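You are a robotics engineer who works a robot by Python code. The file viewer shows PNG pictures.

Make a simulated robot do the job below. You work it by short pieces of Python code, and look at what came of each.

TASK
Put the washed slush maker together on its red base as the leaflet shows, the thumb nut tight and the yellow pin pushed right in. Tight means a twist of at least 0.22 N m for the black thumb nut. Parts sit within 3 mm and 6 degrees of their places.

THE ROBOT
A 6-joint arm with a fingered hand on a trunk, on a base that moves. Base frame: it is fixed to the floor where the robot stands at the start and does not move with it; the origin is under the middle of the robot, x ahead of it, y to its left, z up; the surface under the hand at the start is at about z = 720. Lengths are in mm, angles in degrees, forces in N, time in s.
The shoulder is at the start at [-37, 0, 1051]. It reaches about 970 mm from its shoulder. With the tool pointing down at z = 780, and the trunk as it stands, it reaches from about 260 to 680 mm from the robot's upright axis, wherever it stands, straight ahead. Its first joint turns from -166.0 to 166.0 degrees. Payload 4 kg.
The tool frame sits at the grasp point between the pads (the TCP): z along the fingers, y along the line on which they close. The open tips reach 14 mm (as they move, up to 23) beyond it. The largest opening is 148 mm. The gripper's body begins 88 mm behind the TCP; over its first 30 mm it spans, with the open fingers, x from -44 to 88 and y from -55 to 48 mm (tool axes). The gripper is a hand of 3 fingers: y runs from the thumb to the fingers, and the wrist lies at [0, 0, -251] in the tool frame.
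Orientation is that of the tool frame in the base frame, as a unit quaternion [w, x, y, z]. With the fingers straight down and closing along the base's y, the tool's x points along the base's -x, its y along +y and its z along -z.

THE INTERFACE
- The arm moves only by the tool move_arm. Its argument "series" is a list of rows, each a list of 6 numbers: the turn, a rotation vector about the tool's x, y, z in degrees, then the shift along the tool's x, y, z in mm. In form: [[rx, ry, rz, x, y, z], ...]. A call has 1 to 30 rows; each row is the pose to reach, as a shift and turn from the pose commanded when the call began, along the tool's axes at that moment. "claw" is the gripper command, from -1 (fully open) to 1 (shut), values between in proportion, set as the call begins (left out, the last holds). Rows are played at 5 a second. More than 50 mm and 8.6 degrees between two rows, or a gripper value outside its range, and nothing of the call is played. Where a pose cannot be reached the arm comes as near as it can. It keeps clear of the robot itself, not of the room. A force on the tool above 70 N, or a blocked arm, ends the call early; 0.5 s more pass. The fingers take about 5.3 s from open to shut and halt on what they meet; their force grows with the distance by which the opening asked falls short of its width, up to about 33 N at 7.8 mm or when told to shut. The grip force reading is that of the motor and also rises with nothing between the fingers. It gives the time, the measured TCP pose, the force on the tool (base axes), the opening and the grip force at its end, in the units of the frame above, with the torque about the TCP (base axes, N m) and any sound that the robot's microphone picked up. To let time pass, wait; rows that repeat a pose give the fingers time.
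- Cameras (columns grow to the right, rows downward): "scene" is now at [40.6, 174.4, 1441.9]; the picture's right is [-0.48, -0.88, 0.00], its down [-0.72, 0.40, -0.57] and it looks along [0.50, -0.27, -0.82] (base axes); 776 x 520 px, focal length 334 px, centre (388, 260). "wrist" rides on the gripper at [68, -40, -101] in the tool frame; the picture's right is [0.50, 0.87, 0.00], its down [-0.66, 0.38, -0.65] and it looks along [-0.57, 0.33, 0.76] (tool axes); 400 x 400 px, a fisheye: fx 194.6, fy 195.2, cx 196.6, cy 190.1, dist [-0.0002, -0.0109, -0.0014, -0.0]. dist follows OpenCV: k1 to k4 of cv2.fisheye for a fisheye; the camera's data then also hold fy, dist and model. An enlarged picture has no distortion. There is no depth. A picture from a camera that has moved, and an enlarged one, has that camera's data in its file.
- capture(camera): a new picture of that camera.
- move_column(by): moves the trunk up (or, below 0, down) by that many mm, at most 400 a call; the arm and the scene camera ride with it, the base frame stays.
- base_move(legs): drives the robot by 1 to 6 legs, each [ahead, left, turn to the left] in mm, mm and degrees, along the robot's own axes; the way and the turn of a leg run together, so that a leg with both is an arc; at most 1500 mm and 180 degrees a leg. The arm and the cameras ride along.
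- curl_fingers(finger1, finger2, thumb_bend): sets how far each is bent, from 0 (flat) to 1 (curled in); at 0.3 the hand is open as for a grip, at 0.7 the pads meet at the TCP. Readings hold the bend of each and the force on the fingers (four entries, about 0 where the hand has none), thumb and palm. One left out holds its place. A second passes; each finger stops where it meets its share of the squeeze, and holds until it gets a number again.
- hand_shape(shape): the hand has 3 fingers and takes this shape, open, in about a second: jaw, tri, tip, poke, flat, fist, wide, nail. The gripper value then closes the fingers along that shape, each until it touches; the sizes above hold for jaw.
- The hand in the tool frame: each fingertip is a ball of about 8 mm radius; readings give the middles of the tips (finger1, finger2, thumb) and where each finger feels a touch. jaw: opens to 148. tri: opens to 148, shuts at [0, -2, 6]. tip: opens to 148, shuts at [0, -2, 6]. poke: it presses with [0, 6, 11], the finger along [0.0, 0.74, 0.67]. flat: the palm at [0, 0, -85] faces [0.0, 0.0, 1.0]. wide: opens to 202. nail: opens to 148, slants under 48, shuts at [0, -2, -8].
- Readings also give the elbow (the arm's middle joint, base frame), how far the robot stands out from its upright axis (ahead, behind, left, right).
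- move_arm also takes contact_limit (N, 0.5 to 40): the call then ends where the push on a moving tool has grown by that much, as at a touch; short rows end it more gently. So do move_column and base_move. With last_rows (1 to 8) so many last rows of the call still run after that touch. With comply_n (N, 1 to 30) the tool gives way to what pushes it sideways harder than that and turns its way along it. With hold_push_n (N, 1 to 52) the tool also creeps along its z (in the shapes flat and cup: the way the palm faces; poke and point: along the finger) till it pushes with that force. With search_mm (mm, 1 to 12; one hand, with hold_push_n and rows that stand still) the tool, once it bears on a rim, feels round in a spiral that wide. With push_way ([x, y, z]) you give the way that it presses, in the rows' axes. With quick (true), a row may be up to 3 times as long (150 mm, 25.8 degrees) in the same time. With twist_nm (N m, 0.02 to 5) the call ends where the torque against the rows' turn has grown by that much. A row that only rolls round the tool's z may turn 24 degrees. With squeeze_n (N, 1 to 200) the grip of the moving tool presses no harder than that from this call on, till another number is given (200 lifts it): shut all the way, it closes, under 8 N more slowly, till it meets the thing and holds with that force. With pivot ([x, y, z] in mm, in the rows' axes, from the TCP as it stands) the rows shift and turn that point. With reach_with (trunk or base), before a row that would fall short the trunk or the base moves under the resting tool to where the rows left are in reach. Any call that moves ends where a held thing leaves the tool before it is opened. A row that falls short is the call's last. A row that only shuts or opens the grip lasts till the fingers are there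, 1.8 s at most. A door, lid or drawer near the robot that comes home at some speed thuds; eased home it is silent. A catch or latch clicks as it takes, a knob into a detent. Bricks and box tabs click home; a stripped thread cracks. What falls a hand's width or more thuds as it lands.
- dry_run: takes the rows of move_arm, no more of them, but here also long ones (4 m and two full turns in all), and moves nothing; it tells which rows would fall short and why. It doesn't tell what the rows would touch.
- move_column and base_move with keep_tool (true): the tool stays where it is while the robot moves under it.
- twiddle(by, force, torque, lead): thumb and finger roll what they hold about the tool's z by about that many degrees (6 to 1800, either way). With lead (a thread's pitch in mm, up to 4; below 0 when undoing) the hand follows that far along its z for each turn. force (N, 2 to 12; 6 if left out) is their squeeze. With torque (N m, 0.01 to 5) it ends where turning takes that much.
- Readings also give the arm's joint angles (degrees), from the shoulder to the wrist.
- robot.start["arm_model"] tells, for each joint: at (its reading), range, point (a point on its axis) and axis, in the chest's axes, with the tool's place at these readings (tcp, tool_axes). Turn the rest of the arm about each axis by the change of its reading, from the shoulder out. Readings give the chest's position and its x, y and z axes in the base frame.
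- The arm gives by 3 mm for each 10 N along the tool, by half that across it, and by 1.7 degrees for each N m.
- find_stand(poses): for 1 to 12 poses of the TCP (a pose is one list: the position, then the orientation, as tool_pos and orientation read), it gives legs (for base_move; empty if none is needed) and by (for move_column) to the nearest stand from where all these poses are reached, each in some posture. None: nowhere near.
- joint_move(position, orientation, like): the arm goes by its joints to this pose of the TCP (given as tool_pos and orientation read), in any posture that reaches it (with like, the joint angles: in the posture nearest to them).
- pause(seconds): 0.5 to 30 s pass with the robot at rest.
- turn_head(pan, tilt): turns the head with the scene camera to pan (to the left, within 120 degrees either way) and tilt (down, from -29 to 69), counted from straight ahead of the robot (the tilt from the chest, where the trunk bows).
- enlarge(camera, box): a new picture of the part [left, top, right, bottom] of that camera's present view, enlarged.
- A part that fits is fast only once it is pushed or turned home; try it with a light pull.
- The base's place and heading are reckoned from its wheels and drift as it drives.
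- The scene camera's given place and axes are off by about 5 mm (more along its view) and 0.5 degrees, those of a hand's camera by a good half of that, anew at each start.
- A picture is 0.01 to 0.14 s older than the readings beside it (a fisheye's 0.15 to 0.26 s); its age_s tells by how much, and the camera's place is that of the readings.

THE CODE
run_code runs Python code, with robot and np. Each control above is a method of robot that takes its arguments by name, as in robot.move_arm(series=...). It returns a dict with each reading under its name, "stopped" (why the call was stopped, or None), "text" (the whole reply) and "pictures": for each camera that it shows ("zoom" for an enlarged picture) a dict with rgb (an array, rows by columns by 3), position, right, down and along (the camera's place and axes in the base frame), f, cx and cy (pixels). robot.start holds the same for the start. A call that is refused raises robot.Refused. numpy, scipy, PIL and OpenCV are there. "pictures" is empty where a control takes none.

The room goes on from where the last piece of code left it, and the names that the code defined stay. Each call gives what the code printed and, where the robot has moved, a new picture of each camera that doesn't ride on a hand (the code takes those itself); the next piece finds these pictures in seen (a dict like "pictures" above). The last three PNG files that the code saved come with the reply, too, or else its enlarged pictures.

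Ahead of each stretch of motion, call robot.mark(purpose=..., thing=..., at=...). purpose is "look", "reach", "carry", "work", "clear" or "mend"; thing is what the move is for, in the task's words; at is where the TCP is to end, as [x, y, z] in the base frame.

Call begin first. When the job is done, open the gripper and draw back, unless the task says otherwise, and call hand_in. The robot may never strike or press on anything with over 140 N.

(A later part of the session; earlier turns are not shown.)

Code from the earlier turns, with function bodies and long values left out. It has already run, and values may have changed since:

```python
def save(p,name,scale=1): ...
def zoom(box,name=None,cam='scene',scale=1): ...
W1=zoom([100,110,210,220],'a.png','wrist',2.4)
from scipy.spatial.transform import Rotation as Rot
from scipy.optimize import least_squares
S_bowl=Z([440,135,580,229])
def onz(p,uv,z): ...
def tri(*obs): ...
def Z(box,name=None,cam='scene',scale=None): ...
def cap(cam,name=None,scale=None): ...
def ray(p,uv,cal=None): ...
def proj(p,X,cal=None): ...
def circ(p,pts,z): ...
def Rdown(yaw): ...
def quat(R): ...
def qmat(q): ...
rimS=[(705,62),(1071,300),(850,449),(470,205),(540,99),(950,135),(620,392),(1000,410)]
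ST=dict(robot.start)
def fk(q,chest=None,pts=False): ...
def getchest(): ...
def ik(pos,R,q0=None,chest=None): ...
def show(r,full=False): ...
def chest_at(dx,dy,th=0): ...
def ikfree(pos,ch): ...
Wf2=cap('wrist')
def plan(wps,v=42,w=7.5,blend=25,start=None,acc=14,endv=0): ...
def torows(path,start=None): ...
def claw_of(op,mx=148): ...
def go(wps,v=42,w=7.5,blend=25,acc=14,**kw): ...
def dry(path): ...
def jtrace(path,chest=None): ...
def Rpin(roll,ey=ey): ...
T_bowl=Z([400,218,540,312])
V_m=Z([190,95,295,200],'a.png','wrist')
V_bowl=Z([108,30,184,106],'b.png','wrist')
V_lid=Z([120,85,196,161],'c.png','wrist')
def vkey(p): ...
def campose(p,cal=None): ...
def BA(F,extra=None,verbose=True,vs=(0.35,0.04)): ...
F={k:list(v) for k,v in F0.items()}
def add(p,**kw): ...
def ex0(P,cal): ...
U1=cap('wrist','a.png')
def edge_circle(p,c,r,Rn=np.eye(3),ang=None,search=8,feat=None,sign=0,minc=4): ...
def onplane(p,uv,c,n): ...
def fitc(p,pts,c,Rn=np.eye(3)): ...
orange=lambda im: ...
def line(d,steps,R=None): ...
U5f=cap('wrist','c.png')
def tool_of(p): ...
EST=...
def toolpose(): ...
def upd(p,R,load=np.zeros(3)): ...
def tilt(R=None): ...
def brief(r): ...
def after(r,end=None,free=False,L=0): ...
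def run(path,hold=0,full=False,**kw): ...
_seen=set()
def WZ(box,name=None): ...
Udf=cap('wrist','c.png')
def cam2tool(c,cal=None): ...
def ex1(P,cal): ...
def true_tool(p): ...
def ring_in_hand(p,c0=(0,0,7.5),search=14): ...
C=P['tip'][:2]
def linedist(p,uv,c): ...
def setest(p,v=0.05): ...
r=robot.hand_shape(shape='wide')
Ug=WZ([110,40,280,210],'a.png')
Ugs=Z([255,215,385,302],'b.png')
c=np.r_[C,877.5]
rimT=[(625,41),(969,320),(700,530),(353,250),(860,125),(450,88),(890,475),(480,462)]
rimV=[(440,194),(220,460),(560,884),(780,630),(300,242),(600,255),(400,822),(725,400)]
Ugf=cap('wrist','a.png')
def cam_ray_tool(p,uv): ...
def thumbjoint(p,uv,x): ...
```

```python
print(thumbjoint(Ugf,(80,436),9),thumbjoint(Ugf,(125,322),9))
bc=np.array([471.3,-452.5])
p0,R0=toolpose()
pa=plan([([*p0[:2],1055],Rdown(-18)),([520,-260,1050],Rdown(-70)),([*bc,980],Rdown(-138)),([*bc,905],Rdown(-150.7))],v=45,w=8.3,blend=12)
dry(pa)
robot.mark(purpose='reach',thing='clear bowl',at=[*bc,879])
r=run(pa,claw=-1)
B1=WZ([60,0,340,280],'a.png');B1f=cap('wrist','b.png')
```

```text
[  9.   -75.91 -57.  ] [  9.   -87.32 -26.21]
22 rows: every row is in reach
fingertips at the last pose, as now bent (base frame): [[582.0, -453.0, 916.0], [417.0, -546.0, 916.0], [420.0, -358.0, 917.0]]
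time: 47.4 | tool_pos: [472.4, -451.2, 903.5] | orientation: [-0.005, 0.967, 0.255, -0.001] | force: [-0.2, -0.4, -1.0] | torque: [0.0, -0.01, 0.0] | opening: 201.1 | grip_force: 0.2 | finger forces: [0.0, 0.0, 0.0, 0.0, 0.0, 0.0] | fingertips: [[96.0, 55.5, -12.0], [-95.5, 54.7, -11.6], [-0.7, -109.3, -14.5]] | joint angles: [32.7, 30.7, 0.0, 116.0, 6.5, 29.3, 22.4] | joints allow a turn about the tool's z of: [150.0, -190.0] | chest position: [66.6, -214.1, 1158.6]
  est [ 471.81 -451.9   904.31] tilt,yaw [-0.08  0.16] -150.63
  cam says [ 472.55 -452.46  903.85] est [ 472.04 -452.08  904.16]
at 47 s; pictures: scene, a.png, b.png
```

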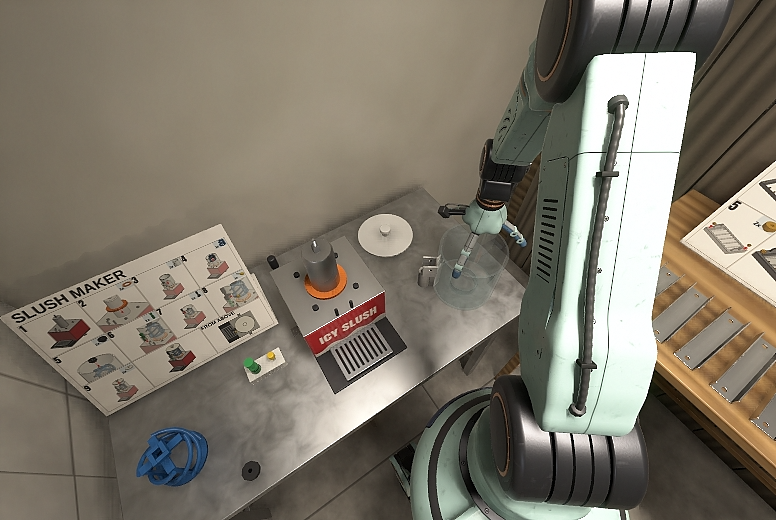

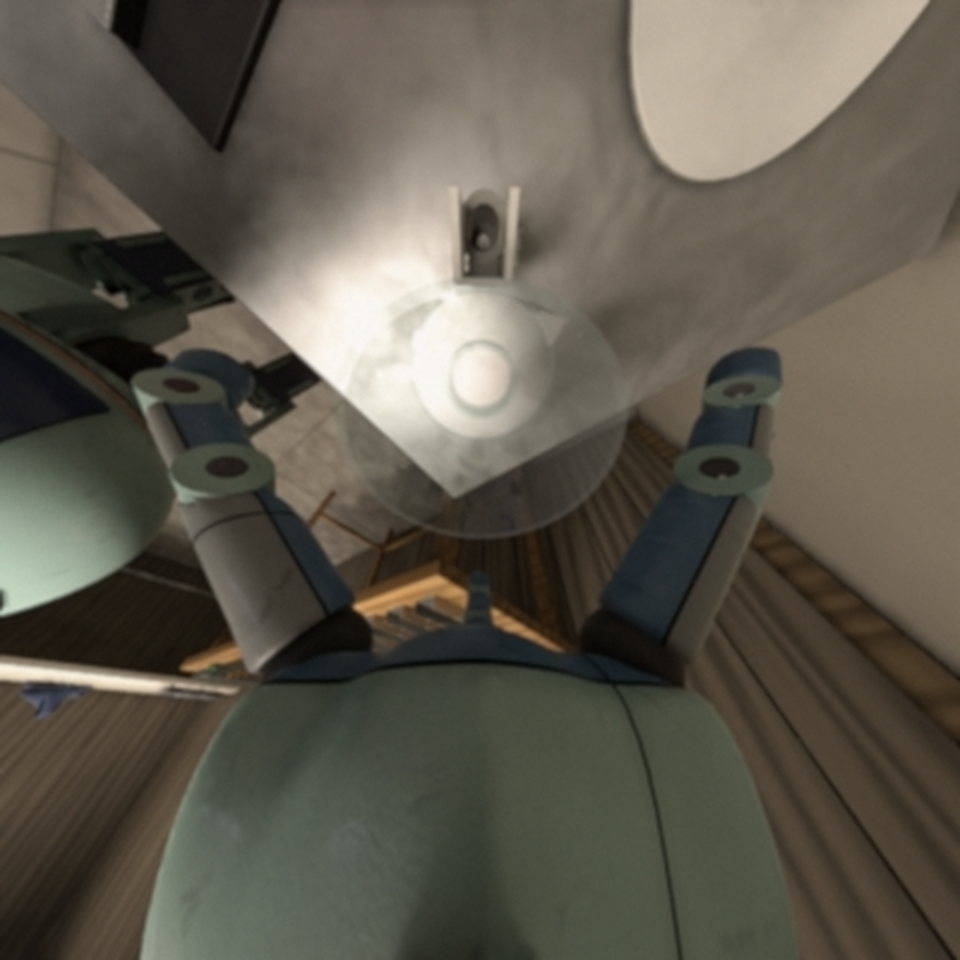

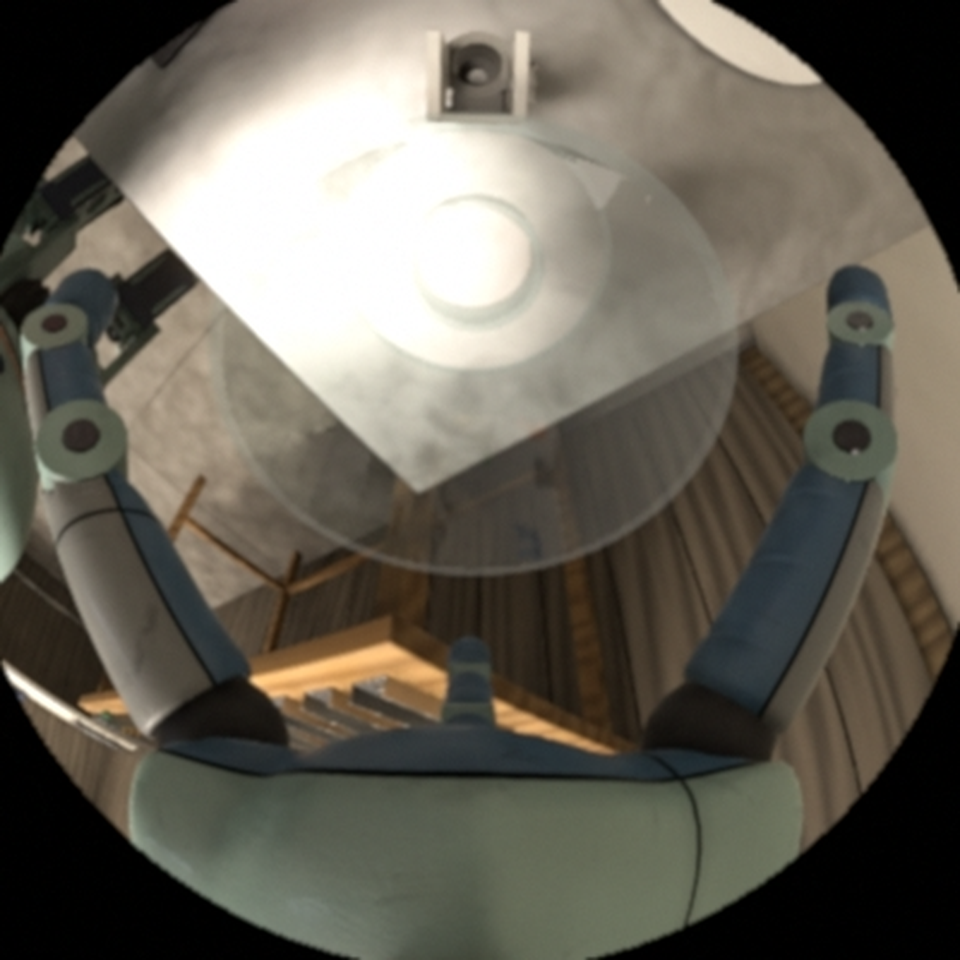

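```python
B1t=WZ([166,0,234,68],'a.png');B1h=WZ([160,70,240,150],'b.png');B1r=WZ([85,45,315,245],'c.png');B1s=Z([400,218,540,312])
tp,tR=true_tool(B1r);print(tp,tilt(tR))
for zz in (887,889,891):
    c=np.r_[bc,zz];print(zz,circ(B1f,[(475,576),(739,360),(210,370),(470,116),(660,520),(290,520)],zz))
```

```text
[ 472.55 -452.46  903.85] (array([-0.03,  0.23]), -150.61)
887 (array([ 470.64, -457.76,   87.31]), np.float64(2.850232656821518))
889 (array([ 471.37, -456.52,   85.82]), np.float64(2.801741464143575))
891 (array([ 472.1 , -455.28,   84.34]), np.float64(2.753250273263504))
at 47 s; pictures: a.png, b.png, c.png
```

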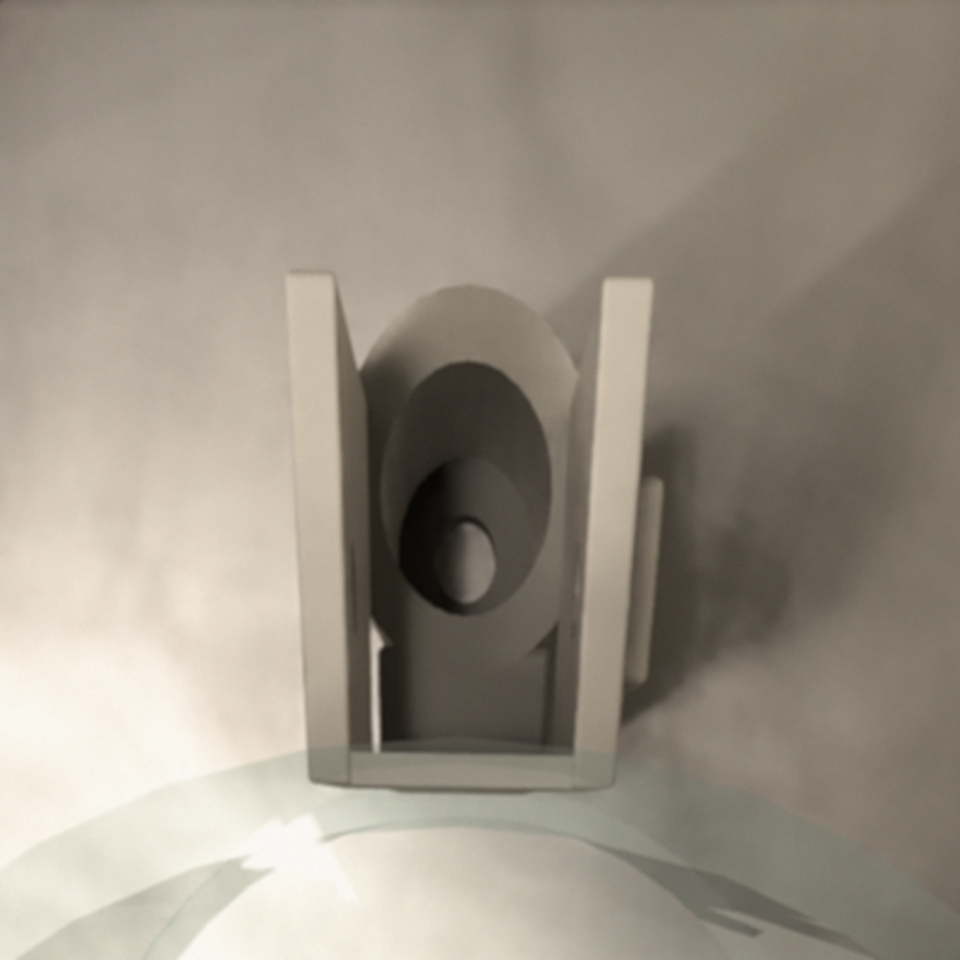

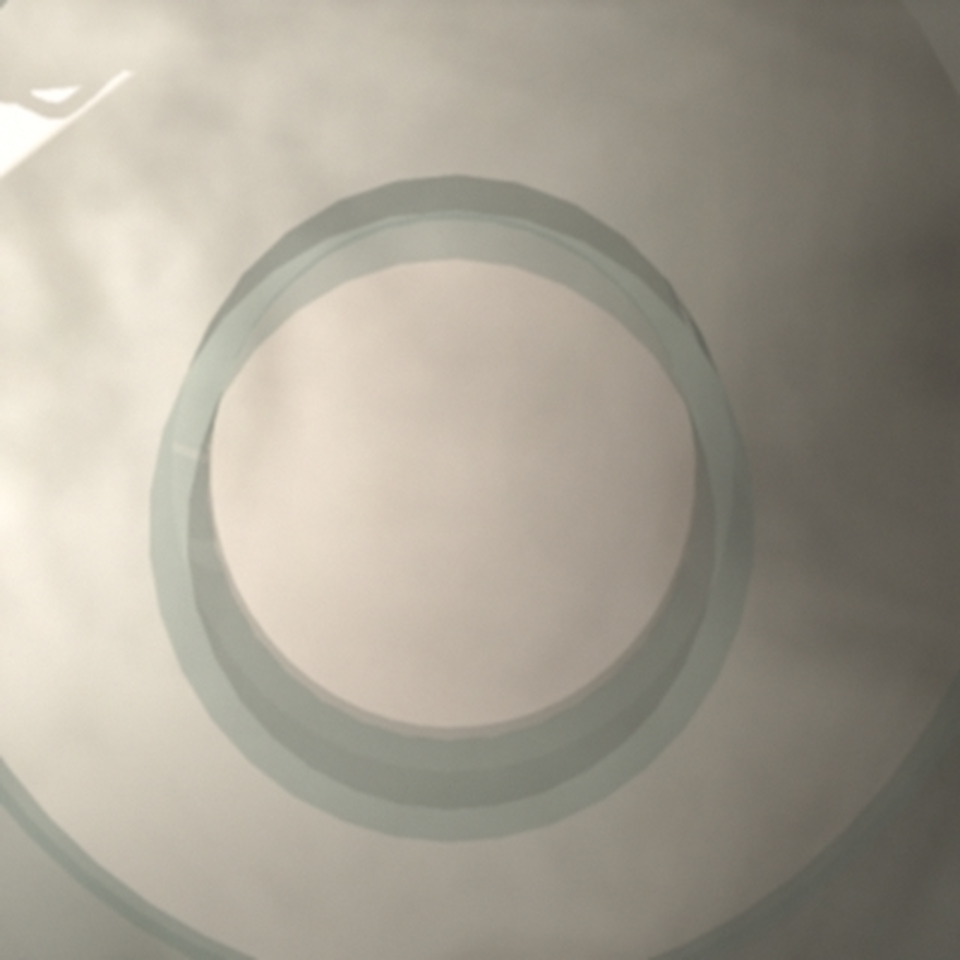

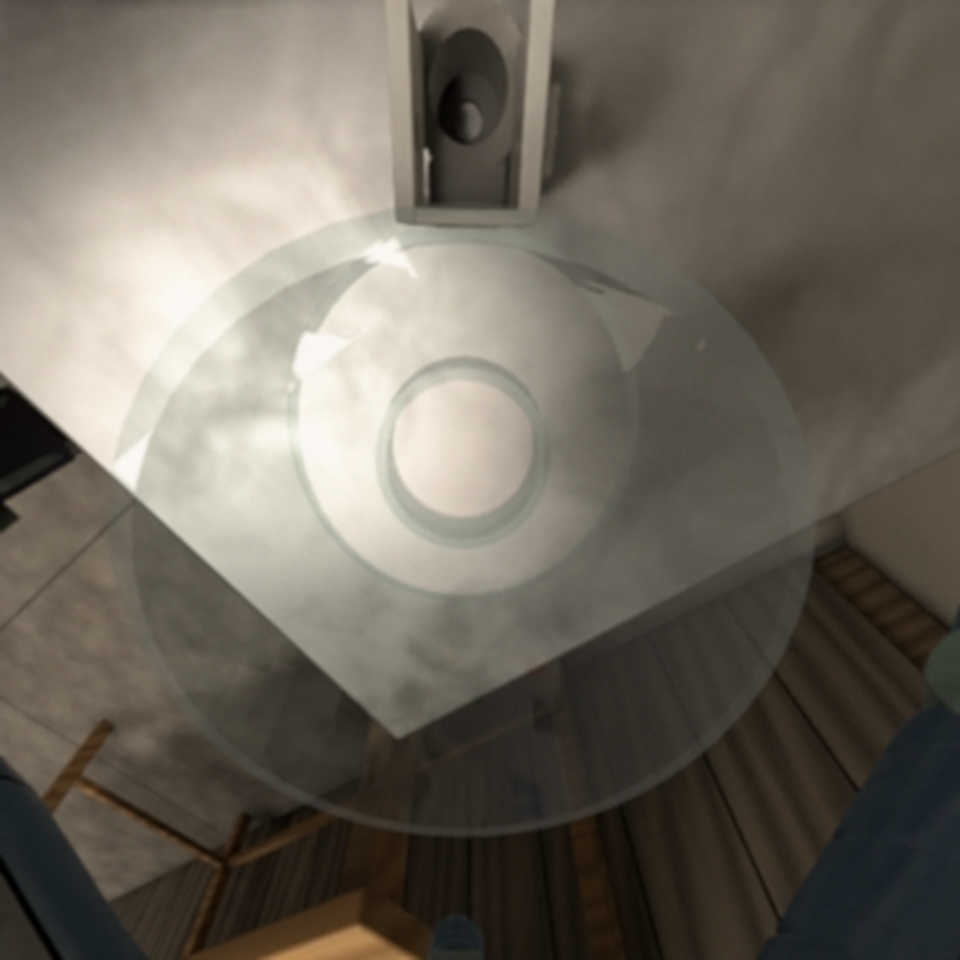

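```python
add(B1t,k1=(286,271),k3=(654,278),k2=(309,785),k4=(616,789),k1i=(335,272),k3i=(603,278))
add(T_bowl,k4=(331,343),k1i=(210,422),k3i=(208,351),hole1=(272,461),hole2=(270,376));add(S_bowl,hole1=(359,477),hole2=(348,408),k1i=(302,433),k4=(412,369))
add(V_lid,k3i=(595,280),k1i=(678,226),k4=(499,152),hole1=(654,130),hole2=(556,190))
def ex2(P,cal):
    return ex1(P,cal)+[(P['k1'][2]-P[k][2])/.3 for k in ('k2','k3','k4','k1i','k3i')]+[(P['hole1'][2]-P['hole2'][2])/.2,(P['padFL'][2]-P['padBR'][2])/.2]
add(V_m,padBR=(173,656));add(W1,padBR=(296,620))
P=BA(F,ex2,vs=(0.8,0.15),verbose=False)
for k in ('tip','k1','k2','k3','k4','k1i','k3i','hole1','hole2'): print(k,P[k],np.array([np.linalg.norm(proj(p,P[k])-uv) for p,uv in F[k]]).round(1))
rimB=[(465,836),(815,535),(109,540),(320,225),(200,308),(710,295),(700,755),(250,775),(790,420)]
def circ3(obs,z0):
    def f(v): return np.concatenate([[np.linalg.norm(onz(p,uv,v[2])[:2]-v[:2])-v[3] for uv in pts] for p,pts in obs])
    c,_=circ(*obs[0],z0);s=least_squares(f,[c[0],c[1],z0,c[2]],loss='soft_l1',f_scale=.3);return s.x,np.abs(s.fun).max().round(2)
print('rim',circ3([(B1r,rimB),(T_bowl,rimT),(V_bowl,rimV)],889))
print('collar top out',circ3([(B1h,[(150,525),(754,530),(450,842),(250,765),(660,762)]),(T_bowl,[(560,432),(694,555),(580,643),(437,520)])],745))
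print('collar top in',circ(B1h,[(189,530),(716,535),(450,808),(455,259)],745))
print('hole bottom',circ(B1h,[(210,465),(696,465),(450,727),(280,650),(625,652)],720.3))
print('bore',[ (z_,circ(B1t,[(467,361),(382,490),(552,490),(465,615),(400,408),(535,408)],z_)) for z_ in (770,775,780)])
print('tube top',circ3([(B1t,[(467,285),(385,328),(550,326),(363,370),(578,372)]),(T_bowl,[(168,462),(180,438),(176,490),(195,508)]),(S_bowl,[(238,508),(252,488),(250,534)])],775))
print('bore floor',[ (z_,circ(B1t,[(467,457),(400,545),(535,545),(420,485),(515,485)],z_)) for z_ in (724,728,732)])
```

```text
cost 53.9 scene [ 2.73  1.12 -6.94 -0.02 -0.55  0.07] [1.57 1.61 1.35 0.13 0.13 0.13]
wrist [ 0.14 -0.97  0.1   0.13 -0.02 -0.03] [0.52 0.65 0.65 0.11 0.11 0.11] old [-1.64  1.49  0.31]
tip [ 572.95  -98.44 1029.47] [0.6 0.3 0.8 1.3 1.7 1.7]
k1 [ 518.45 -341.33  825.27] [1.7 0.4 0.5 0.8]
k2 [ 499.4  -372.84  825.3 ] [0.5 0.4 1.8 1.3]
k3 [ 548.54 -359.61  825.33] [1.2 1.5 0.6]
k4 [ 529.58 -391.06  825.24] [1.5 1.  1.6 3.3]
k1i [ 522.42 -343.82  825.37] [1.  1.  1.8 1.6]
k3i [ 544.39 -357.12  825.3 ] [0.9 0.3 2.1]
hole1 [ 508.21 -358.48  812.53] [0.8 0.4 0.5]
hole2 [ 534.31 -374.64  812.52] [1.6 1.3 2.6]
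rim (array([ 471.4 , -453.27,  889.  ,   84.68]), np.float64(1.89))
collar top out (array([ 471.84, -452.77,  749.35,   39.79]), np.float64(1.11))
collar top in (array([ 471.35, -453.7 ,   35.25]), np.float64(0.025900668900945334))
hole bottom (array([ 472.27, -452.28,   34.82]), np.float64(0.08351455487109405))
bore [(770, (array([ 530.41, -355.98,   11.51]), np.float64(0.08736567427527753))), (775, (array([ 530.04, -356.56,   11.26]), np.float64(0.08550228659016135))), (780, (array([ 529.66, -357.15,   11.02]), np.float64(0.0836388989220449)))]
tube top (array([ 529.88, -357.14,  779.61,   16.7 ]), np.float64(0.67))
bore floor [(724, (array([ 530.26, -356.95,   11.23]), np.float64(0.04437665553420267))), (728, (array([ 530.01, -357.33,   11.07]), np.float64(0.04374366863221191))), (732, (array([ 529.76, -357.71,   10.91]), np.float64(0.04311068172515853)))]
at 47 s; pictures: none, as the robot has not moved
```

```python
bc=np.array([471.8,-452.8]);ZT=720.3
ua=np.arctan2(*((P['k1']+P['k3'])/2-np.r_[bc,0])[1::-1]);print(np.degrees(ua),np.degrees(np.arctan2(*(P['k1']-P['k2']+P['k3']-P['k4'])[1::-1])))
Rb0=Rot.from_euler('z',ua).as_matrix();BM={k:(P[k]-np.r_[bc,ZT])@Rb0 for k in ('k1','k2','k3','k4','k1i','k3i','hole1','hole2')};BM['bore']=(np.array([529.7,-357.1,779.6])-np.r_[bc,ZT])@Rb0
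print(BM)
setest(B1t)
p0,R0=toolpose()
r=run(line(np.r_[bc,879]-p0,[5,7,7,4,2]))
r=run([toolpose()]*3,claw=1,squeeze_n=14)
B2f=cap('wrist','a.png');B2s=Z([400,198,540,292],'b.png')
```

```text
58.914871439101006 58.88378403292456
{'k1': array([119.54,  17.6 , 104.97]), 'k2': array([ 82.73,  17.65, 105.  ]), 'k3': array([119.43, -17.6 , 105.03]), 'k4': array([ 82.71, -17.61, 104.94]), 'k1i': array([119.46,  12.92, 105.07]), 'k3i': array([119.42, -12.76, 105.  ]), 'hole1': array([99.58, 17.52, 92.23]), 'hole2': array([ 99.22, -13.18,  92.22]), 'bore': array([111.85,  -0.17,  59.3 ])}
time: 48.7 | tool_pos: [473.4, -452.0, 880.3] | orientation: [-0.004, 0.967, 0.256, 0.0] | force: [0.5, 0.3, 0.0] | torque: [-0.01, 0.01, 0.01] | opening: 201.1 | grip_force: 0.0 | finger forces: [0.0, 0.0, 0.1, 0.1, 0.0, 0.1] | fingertips: [[96.0, 55.5, -12.0], [-95.5, 54.7, -11.6], [-0.7, -109.3, -14.5]] | joint angles: [32.7, 33.9, 0.0, 115.7, 7.1, 26.4, 21.6] | joints allow a turn about the tool's z of: [150.0, -190.0] | chest position: [66.7, -214.2, 1158.6]
  est [ 471.97 -452.71  879.14] tilt,yaw [-0.05  0.33] -150.57
time: 51.1 | tool_pos: [473.0, -452.3, 880.8] | orientation: [-0.002, 0.967, 0.255, -0.001] | force: [-0.4, 0.3, 2.8] | mean force: [0.02, -0.3, 1.07] | torque: [-0.05, 0.03, -0.02] | opening: 169.2 | grip_force: 13.8 | finger forces: [13.5, 14.8, 0.0, 0.0, 14.3, 0.0] | fingertips: [[78.4, 45.3, -0.1], [-78.9, 45.0, 0.0], [1.1, -90.4, 0.6]] | touch: [[71.9, 42.1, -9.3], [-72.5, 42.9, -9.3], [0.2, -84.6, -8.9]] | joint angles: [32.7, 33.8, 0.0, 115.7, 6.9, 26.4, 21.8] | joints allow a turn about the tool's z of: [150.0, -190.0] | chest position: [66.5, -214.1, 1158.6]
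  est [ 472.1  -452.66  879.34] tilt,yaw [-0.06  0.32] -150.56
at 51 s; pictures: scene, a.png, b.png
```

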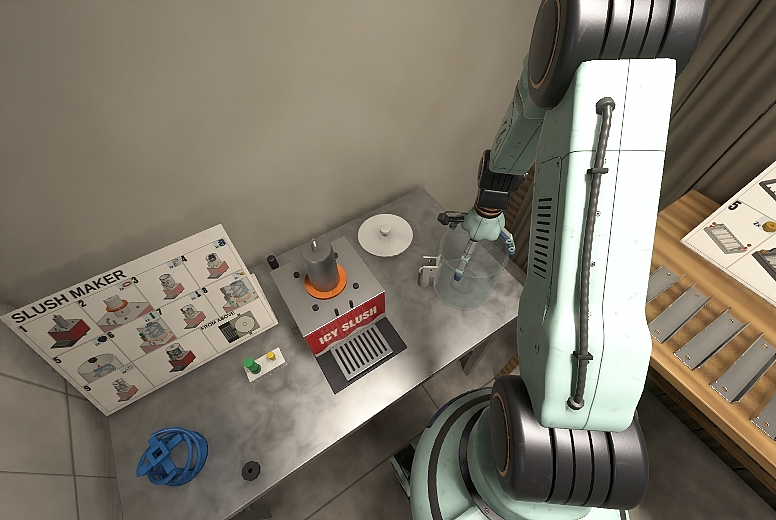

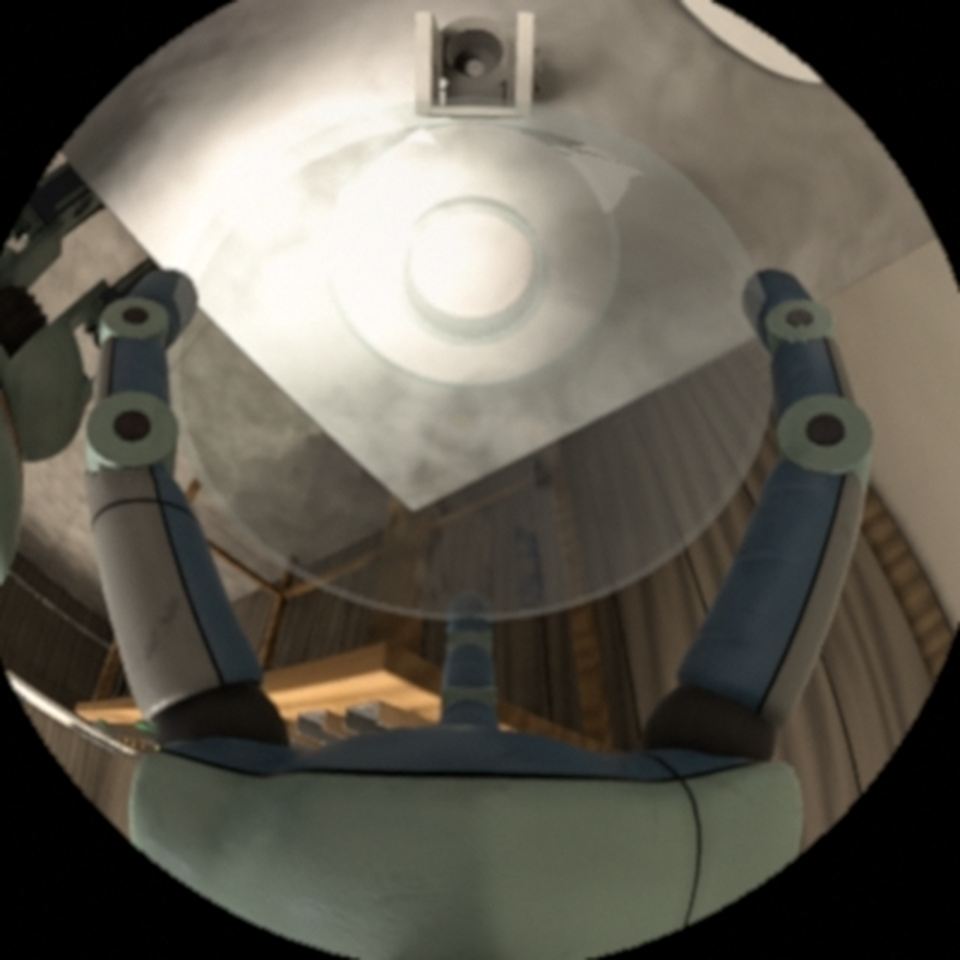

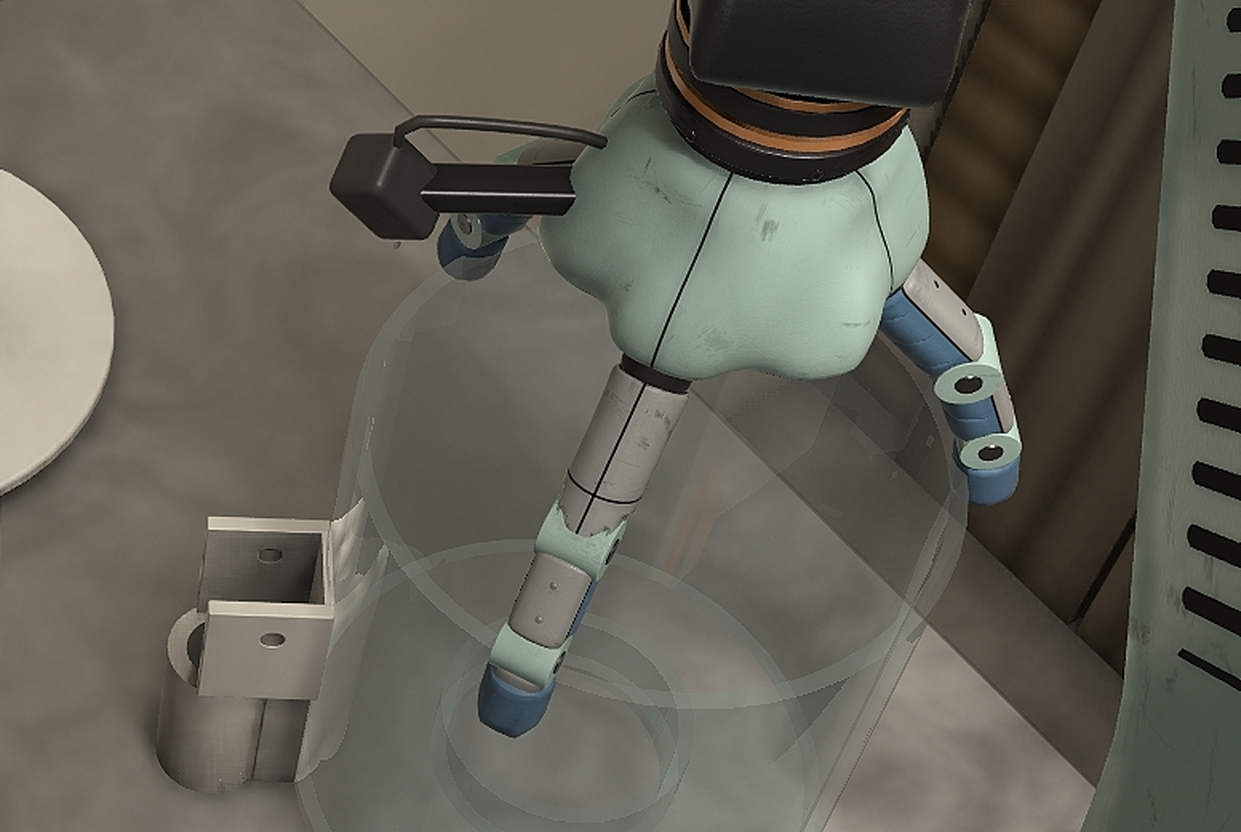

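```python
robot.mark(purpose='carry',thing='clear bowl',at=[573,-98.4,1037])
r=run(line([0,0,16],[3,5,5,3]),hold=2)
B3t=WZ([166,0,234,68],'a.png');B3h=WZ([160,70,240,150],'b.png')
```

```text
time: 52.5 | tool_pos: [471.9, -452.6, 896.8] | orientation: [-0.002, 0.967, 0.255, -0.001] | force: [0.1, -0.4, -6.1] | mean force: [-0.03, -0.1, -5.45] | torque: [-0.11, 0.04, 0.02] | opening: 168.5 | grip_force: 14.3 | finger forces: [13.9, 15.1, 0.1, 0.0, 14.5, 0.0] | fingertips: [[78.4, 45.3, -0.1], [-78.9, 45.0, 0.0], [1.1, -90.4, 0.6]] | touch: [[72.9, 41.5, -9.1], [-73.8, 42.1, -8.9], [-0.5, -83.9, -7.7]] | joint angles: [32.9, 31.8, 0.0, 115.9, 6.4, 28.3, 22.2] | joints allow a turn about the tool's z of: [150.0, -190.0] | chest position: [66.9, -214.4, 1158.6]
  est [ 472.07 -452.65  895.81] tilt,yaw [-0.08  0.3 ] -150.55
  cam says [ 472.93 -453.84  895.98] est [ 472.18 -452.8   896.07]
at 53 s; pictures: scene, a.png, b.png
```

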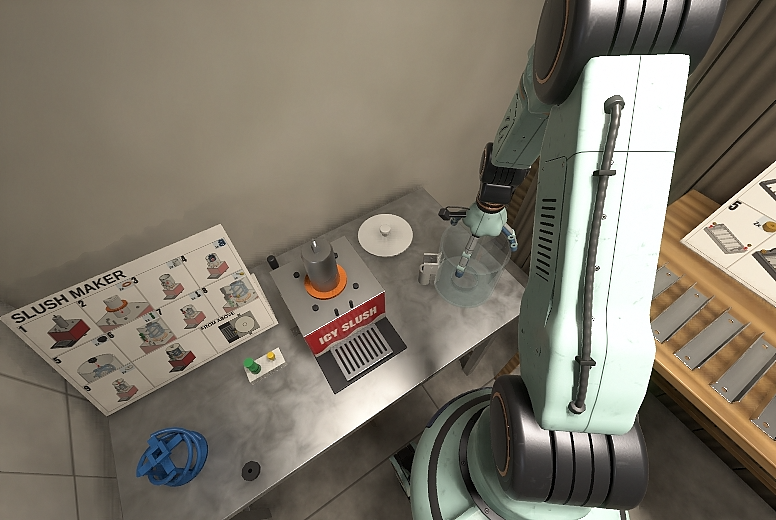

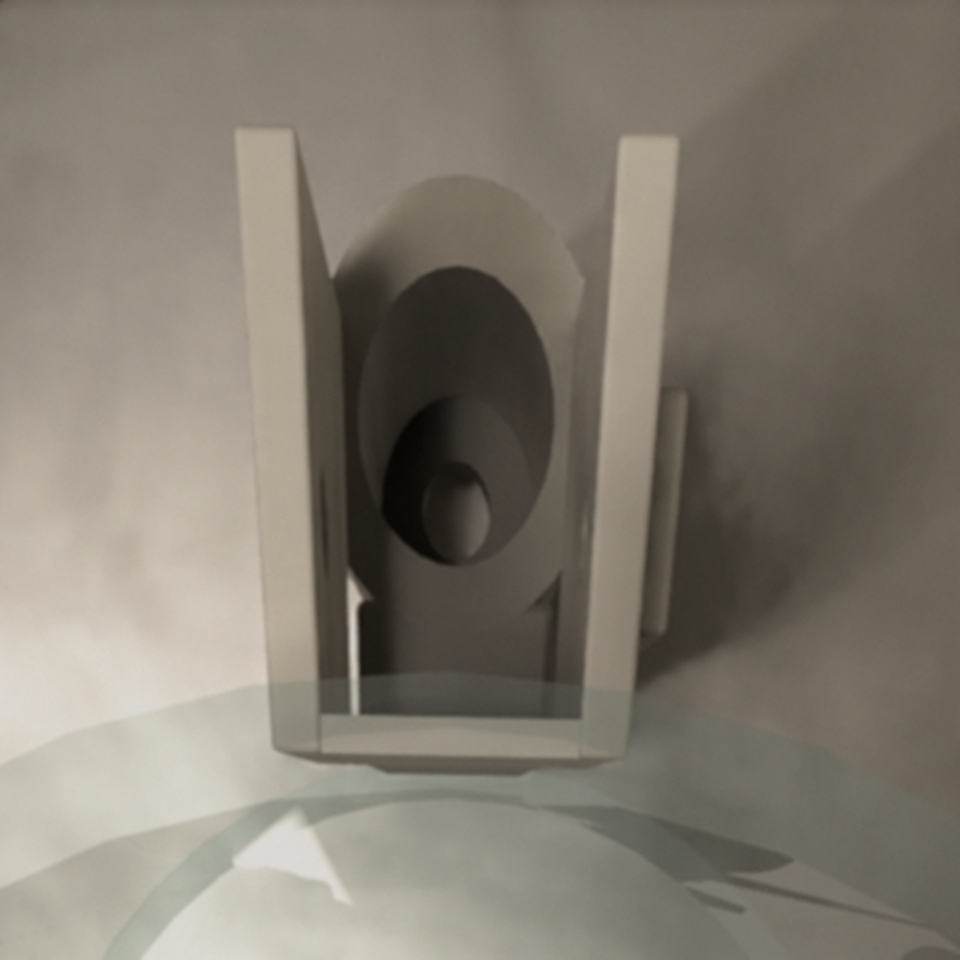

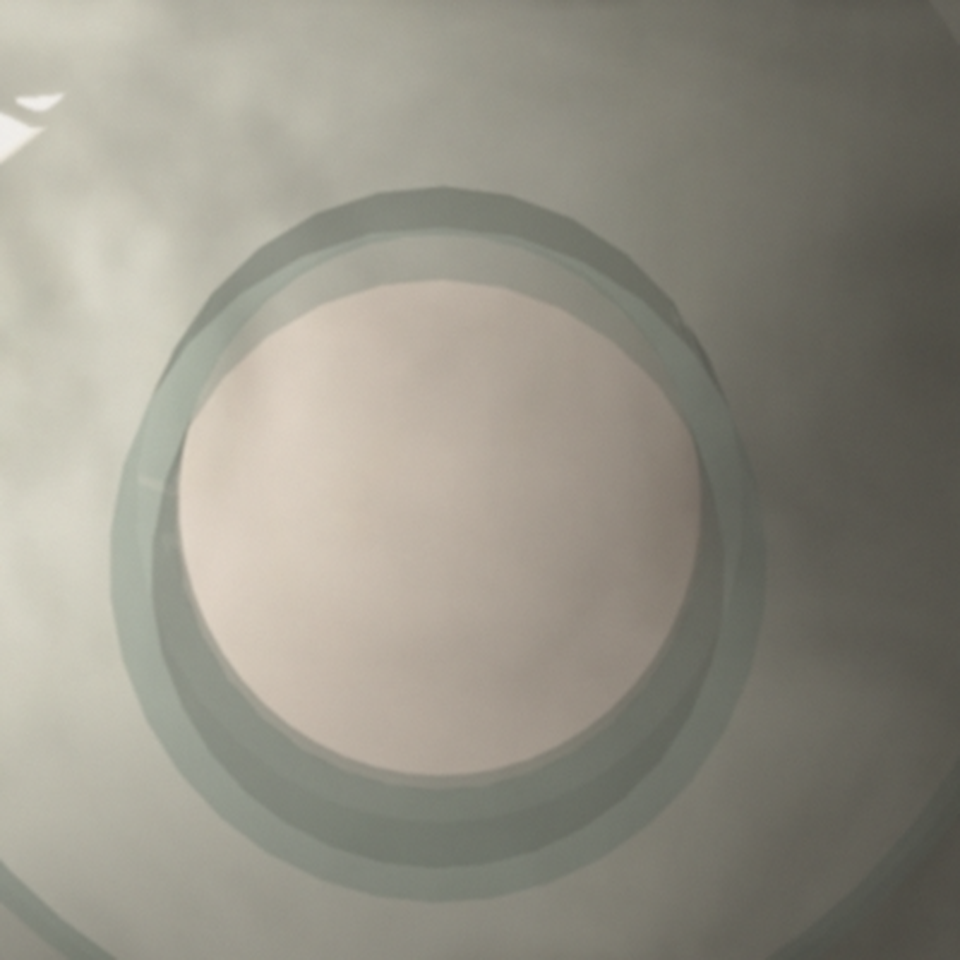

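```python
def fitpose(pts,circs,x0,R0,prior=None):
    """pts: (pic,uv,model point); circs: (pic,[uv],model centre,radius)"""
    def mk(v): return x0+v[:3],Rot.from_rotvec(np.radians(v[3:])).as_matrix()@R0
    def f(v):
        x,R=mk(v);r=[]
        for p,uv,m in pts:
            o,d=ray(p,uv);r+=list(np.cross(x+R@m-o,d))
        for p,uvs,m,rad in circs:
            c=x+R@np.array(m,float);r+=[np.linalg.norm(onplane(p,uv,c,R[:,2])-c)-rad for uv in uvs]
        if prior is not None: r+=list(v/np.array(prior)*.15)
        return np.array(r)
    s=least_squares(f,np.zeros(6),loss='soft_l1',f_scale=.2);return (*mk(s.x),np.sqrt(np.mean(s.fun**2)).round(2))
print(circ(B1h,[(189,530),(716,535),(450,808),(455,259)],749.3),circ(B1h,[(150,525),(754,530),(450,842),(250,765),(660,762)],749.3))
def bowlfit(pt,ph):
    tp,tR=true_tool(pt)
    x,R,e=fitpose([(pt,(236,127),BM['k1']),(pt,(679,136),BM['k3']),(pt,(295,128),BM['k1i']),(pt,(620,136),BM['k3i']),(pt,(272,750),BM['k2']),(pt,(628,758),BM['k4'])],
      [(ph,[(152,570),(725,575),(440,868),(442,280)],[0,0,29],34.65),(ph,[(110,570),(767,580),(440,902)],[0,0,29],39.7),(ph,[(179,490),(701,495),(440,776)],[0,0,0],34.8),(pt,[(458,266),(358,415),(554,420),(455,566)],BM['bore'],11.05)],tp+tR@[0,0,160],tR@Rdown(-150.6).T@Rb0)
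    return (x-tp)@tR,tR.T@R,e
xb,Rb,e=bowlfit(B3t,B3h);print(xb,Rb.round(4),e)
C=P['tip'][:2];ang=np.degrees(np.arctan2(*((P['postL']+P['postR'])/2-P['tip'])[1::-1]))%360;print(C,ang)
Rbw=Rot.from_euler('z',ang,degrees=True).as_matrix();Rt=Rbw@Rb.T;print(tilt(Rt))
def tcp_for(z): return np.r_[C,z]-Rt@xb
p0,R0=toolpose();EST['p'][2]-=1
pa=plan([([478,-440,1040],Rdown(-118)),([520,-290,1205],Rdown(-72)),(tcp_for(1056),Rt),(tcp_for(1010),Rt)],v=34,w=7,blend=10,acc=9)
dry(pa)
for p,R in pa: print((p+R@xb).round(0),(p+R@(xb+Rb@[129,0,0])).round(0))
```

```text
(array([ 472.04, -452.53,   34.67]), np.float64(0.025471365585268302)) (array([ 471.8 , -452.97,   39.78]), np.float64(0.38227115176273685))
[ -0.34  -0.79 160.42] [[ 0.87 -0.49  0.  ]
 [-0.49 -0.87 -0.  ]
 [ 0.    0.   -1.  ]] 0.11
[572.95 -98.44] 184.64029589878305
(array([-0.11, -0.04]), -24.81)
23 rows: every row is in reach
fingertips at the last pose, as now bent (base frame): [[521.0, -23.0, 1170.0], [664.0, -88.0, 1170.0], [535.0, -179.0, 1169.0]]
[ 472. -451.  743.] [ 535. -338.  743.]
[ 472. -450.  759.] [ 528. -333.  759.]
[ 473. -448.  783.] [ 518. -327.  783.]
[ 474. -445.  814.] [ 504. -320.  814.]
[ 476. -443.  844.] [ 490. -315.  844.]
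[ 477. -439.  875.] [ 476. -310.  874.]
[ 482. -421.  901.] [ 466. -293.  900.]
[ 489. -399.  925.] [ 457. -274.  924.]
[ 495. -377.  949.] [ 449. -257.  949.]
[ 501. -355.  973.] [ 441. -241.  973.]
[ 507. -333.  997.] [ 435. -227.  997.]
[ 513. -311. 1022.] [ 429. -214. 1021.]
[ 520. -288. 1043.] [ 424. -202. 1043.]
[ 528. -261. 1046.] [ 422. -186. 1046.]
[ 535. -233. 1048.] [ 422. -171. 1048.]
[ 543. -205. 1050.] [ 423. -158. 1050.]
[ 551. -177. 1051.] [ 426. -144. 1051.]
[ 559. -149. 1053.] [ 431. -132. 1053.]
[ 567. -121. 1055.] [ 438. -119. 1055.]
[ 572. -100. 1049.] [ 444. -110. 1049.]
[ 573.  -98. 1030.] [ 444. -109. 1030.]
[ 573.  -98. 1017.] [ 444. -109. 1017.]
[ 573.  -98. 1010.] [ 444. -109. 1010.]
at 53 s; pictures: scene
```

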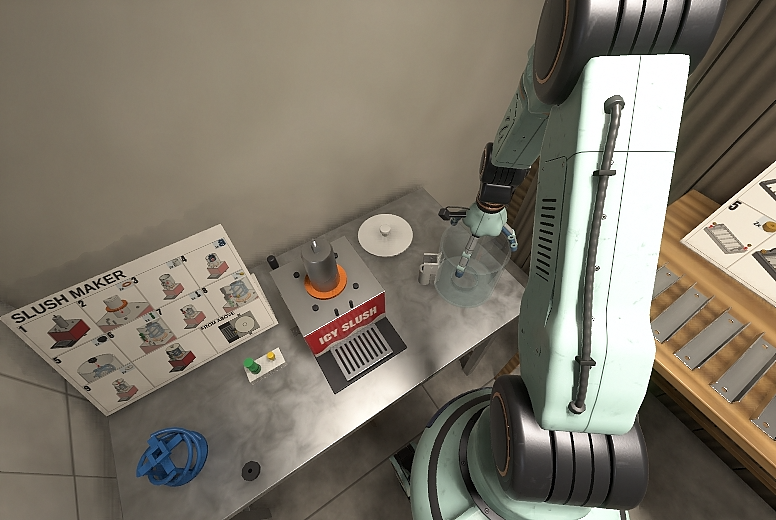

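```python
LOAD=np.array([0,0,-5.5])
def netf(r=None):
    r=r or ST;f=np.array(r.get('mean force',r['force']) if r is not ST else ST['force'])-LOAD
    return f if np.linalg.norm(f)>2 else np.zeros(3)
def after(r,end=None,free=False,L=0):
    ST.update({k:v for k,v in r.items() if k!='pictures'});brief(r)
    f=netf(r)
    mp,mR=np.array(r['tool_pos']),qmat(r['orientation'])
    if end is None:
        EST['v']=100;EST['vr']=100
    else:
        EST['p'],EST['R']=end[0].copy(),end[1].copy();EST['v']+=0.03+min(L/600,.6);EST['vr']+=0.03+min(L/2000,.2)
        if free is not False:
            zt=EST['R'][:,2];defl=0.15*f+0.15*(f@zt)*zt
            EST['p']+=free*((mp-defl-EST['p'])@free)
    upd(mp,mR,f);print('  est',EST['p'],'tilt,yaw',*tilt())
def WZ(box,name=None):
    p=Z(box,name,'wrist')
    if vkey(p) not in _seen:
        _seen.add(vkey(p));tp,tR=tool_of(p);upd(tp,tR,netf());print('  cam says',tp,'est',EST['p'])
    p['est']=toolpose();return p
def setest(p,v=0.05):
    tp,tR=true_tool(p);f=netf();zt=tR[:,2]
    EST.update(p=tp-(0.15*f+0.15*(f@zt)*zt),R=tR,v=v,vr=v)
r=run(pa)
B4t=WZ([166,0,234,68],'a.png');B4h=WZ([160,70,240,150],'b.png');B4s=Z([245,190,400,330],'c.png');B4w=WZ([120,10,280,170])
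```

```text
time: 57.5 | tool_pos: [574.7, -98.2, 1167.7] | orientation: [0.002, 0.213, 0.977, -0.002] | force: [0.2, -0.3, -4.9] | torque: [0.01, -0.1, -0.01] | opening: 168.8 | grip_force: 14.1 | finger forces: [14.5, 14.5, 0.0, 0.1, 14.4, 0.0] | fingertips: [[76.9, 45.1, 1.2], [-79.4, 45.1, 0.2], [0.6, -90.0, -0.1]] | touch: [[72.3, 42.2, -8.6], [-74.4, 41.1, -9.2], [0.6, -83.7, -7.8]] | joint angles: [-14.4, 12.9, 0.0, 91.8, -1.8, 70.1, -50.2] | joints allow a turn about the tool's z of: [220.0, -120.0] | chest position: [67.0, -214.2, 1158.6]
  est [ 573.9   -97.78 1169.24] tilt,yaw [-0.04 -0.1 ] -24.75
  cam says [ 573.03  -97.11 1167.06] est [ 573.64  -97.58 1168.58]
at 58 s; pictures: scene, a.png, b.png, c.png
```

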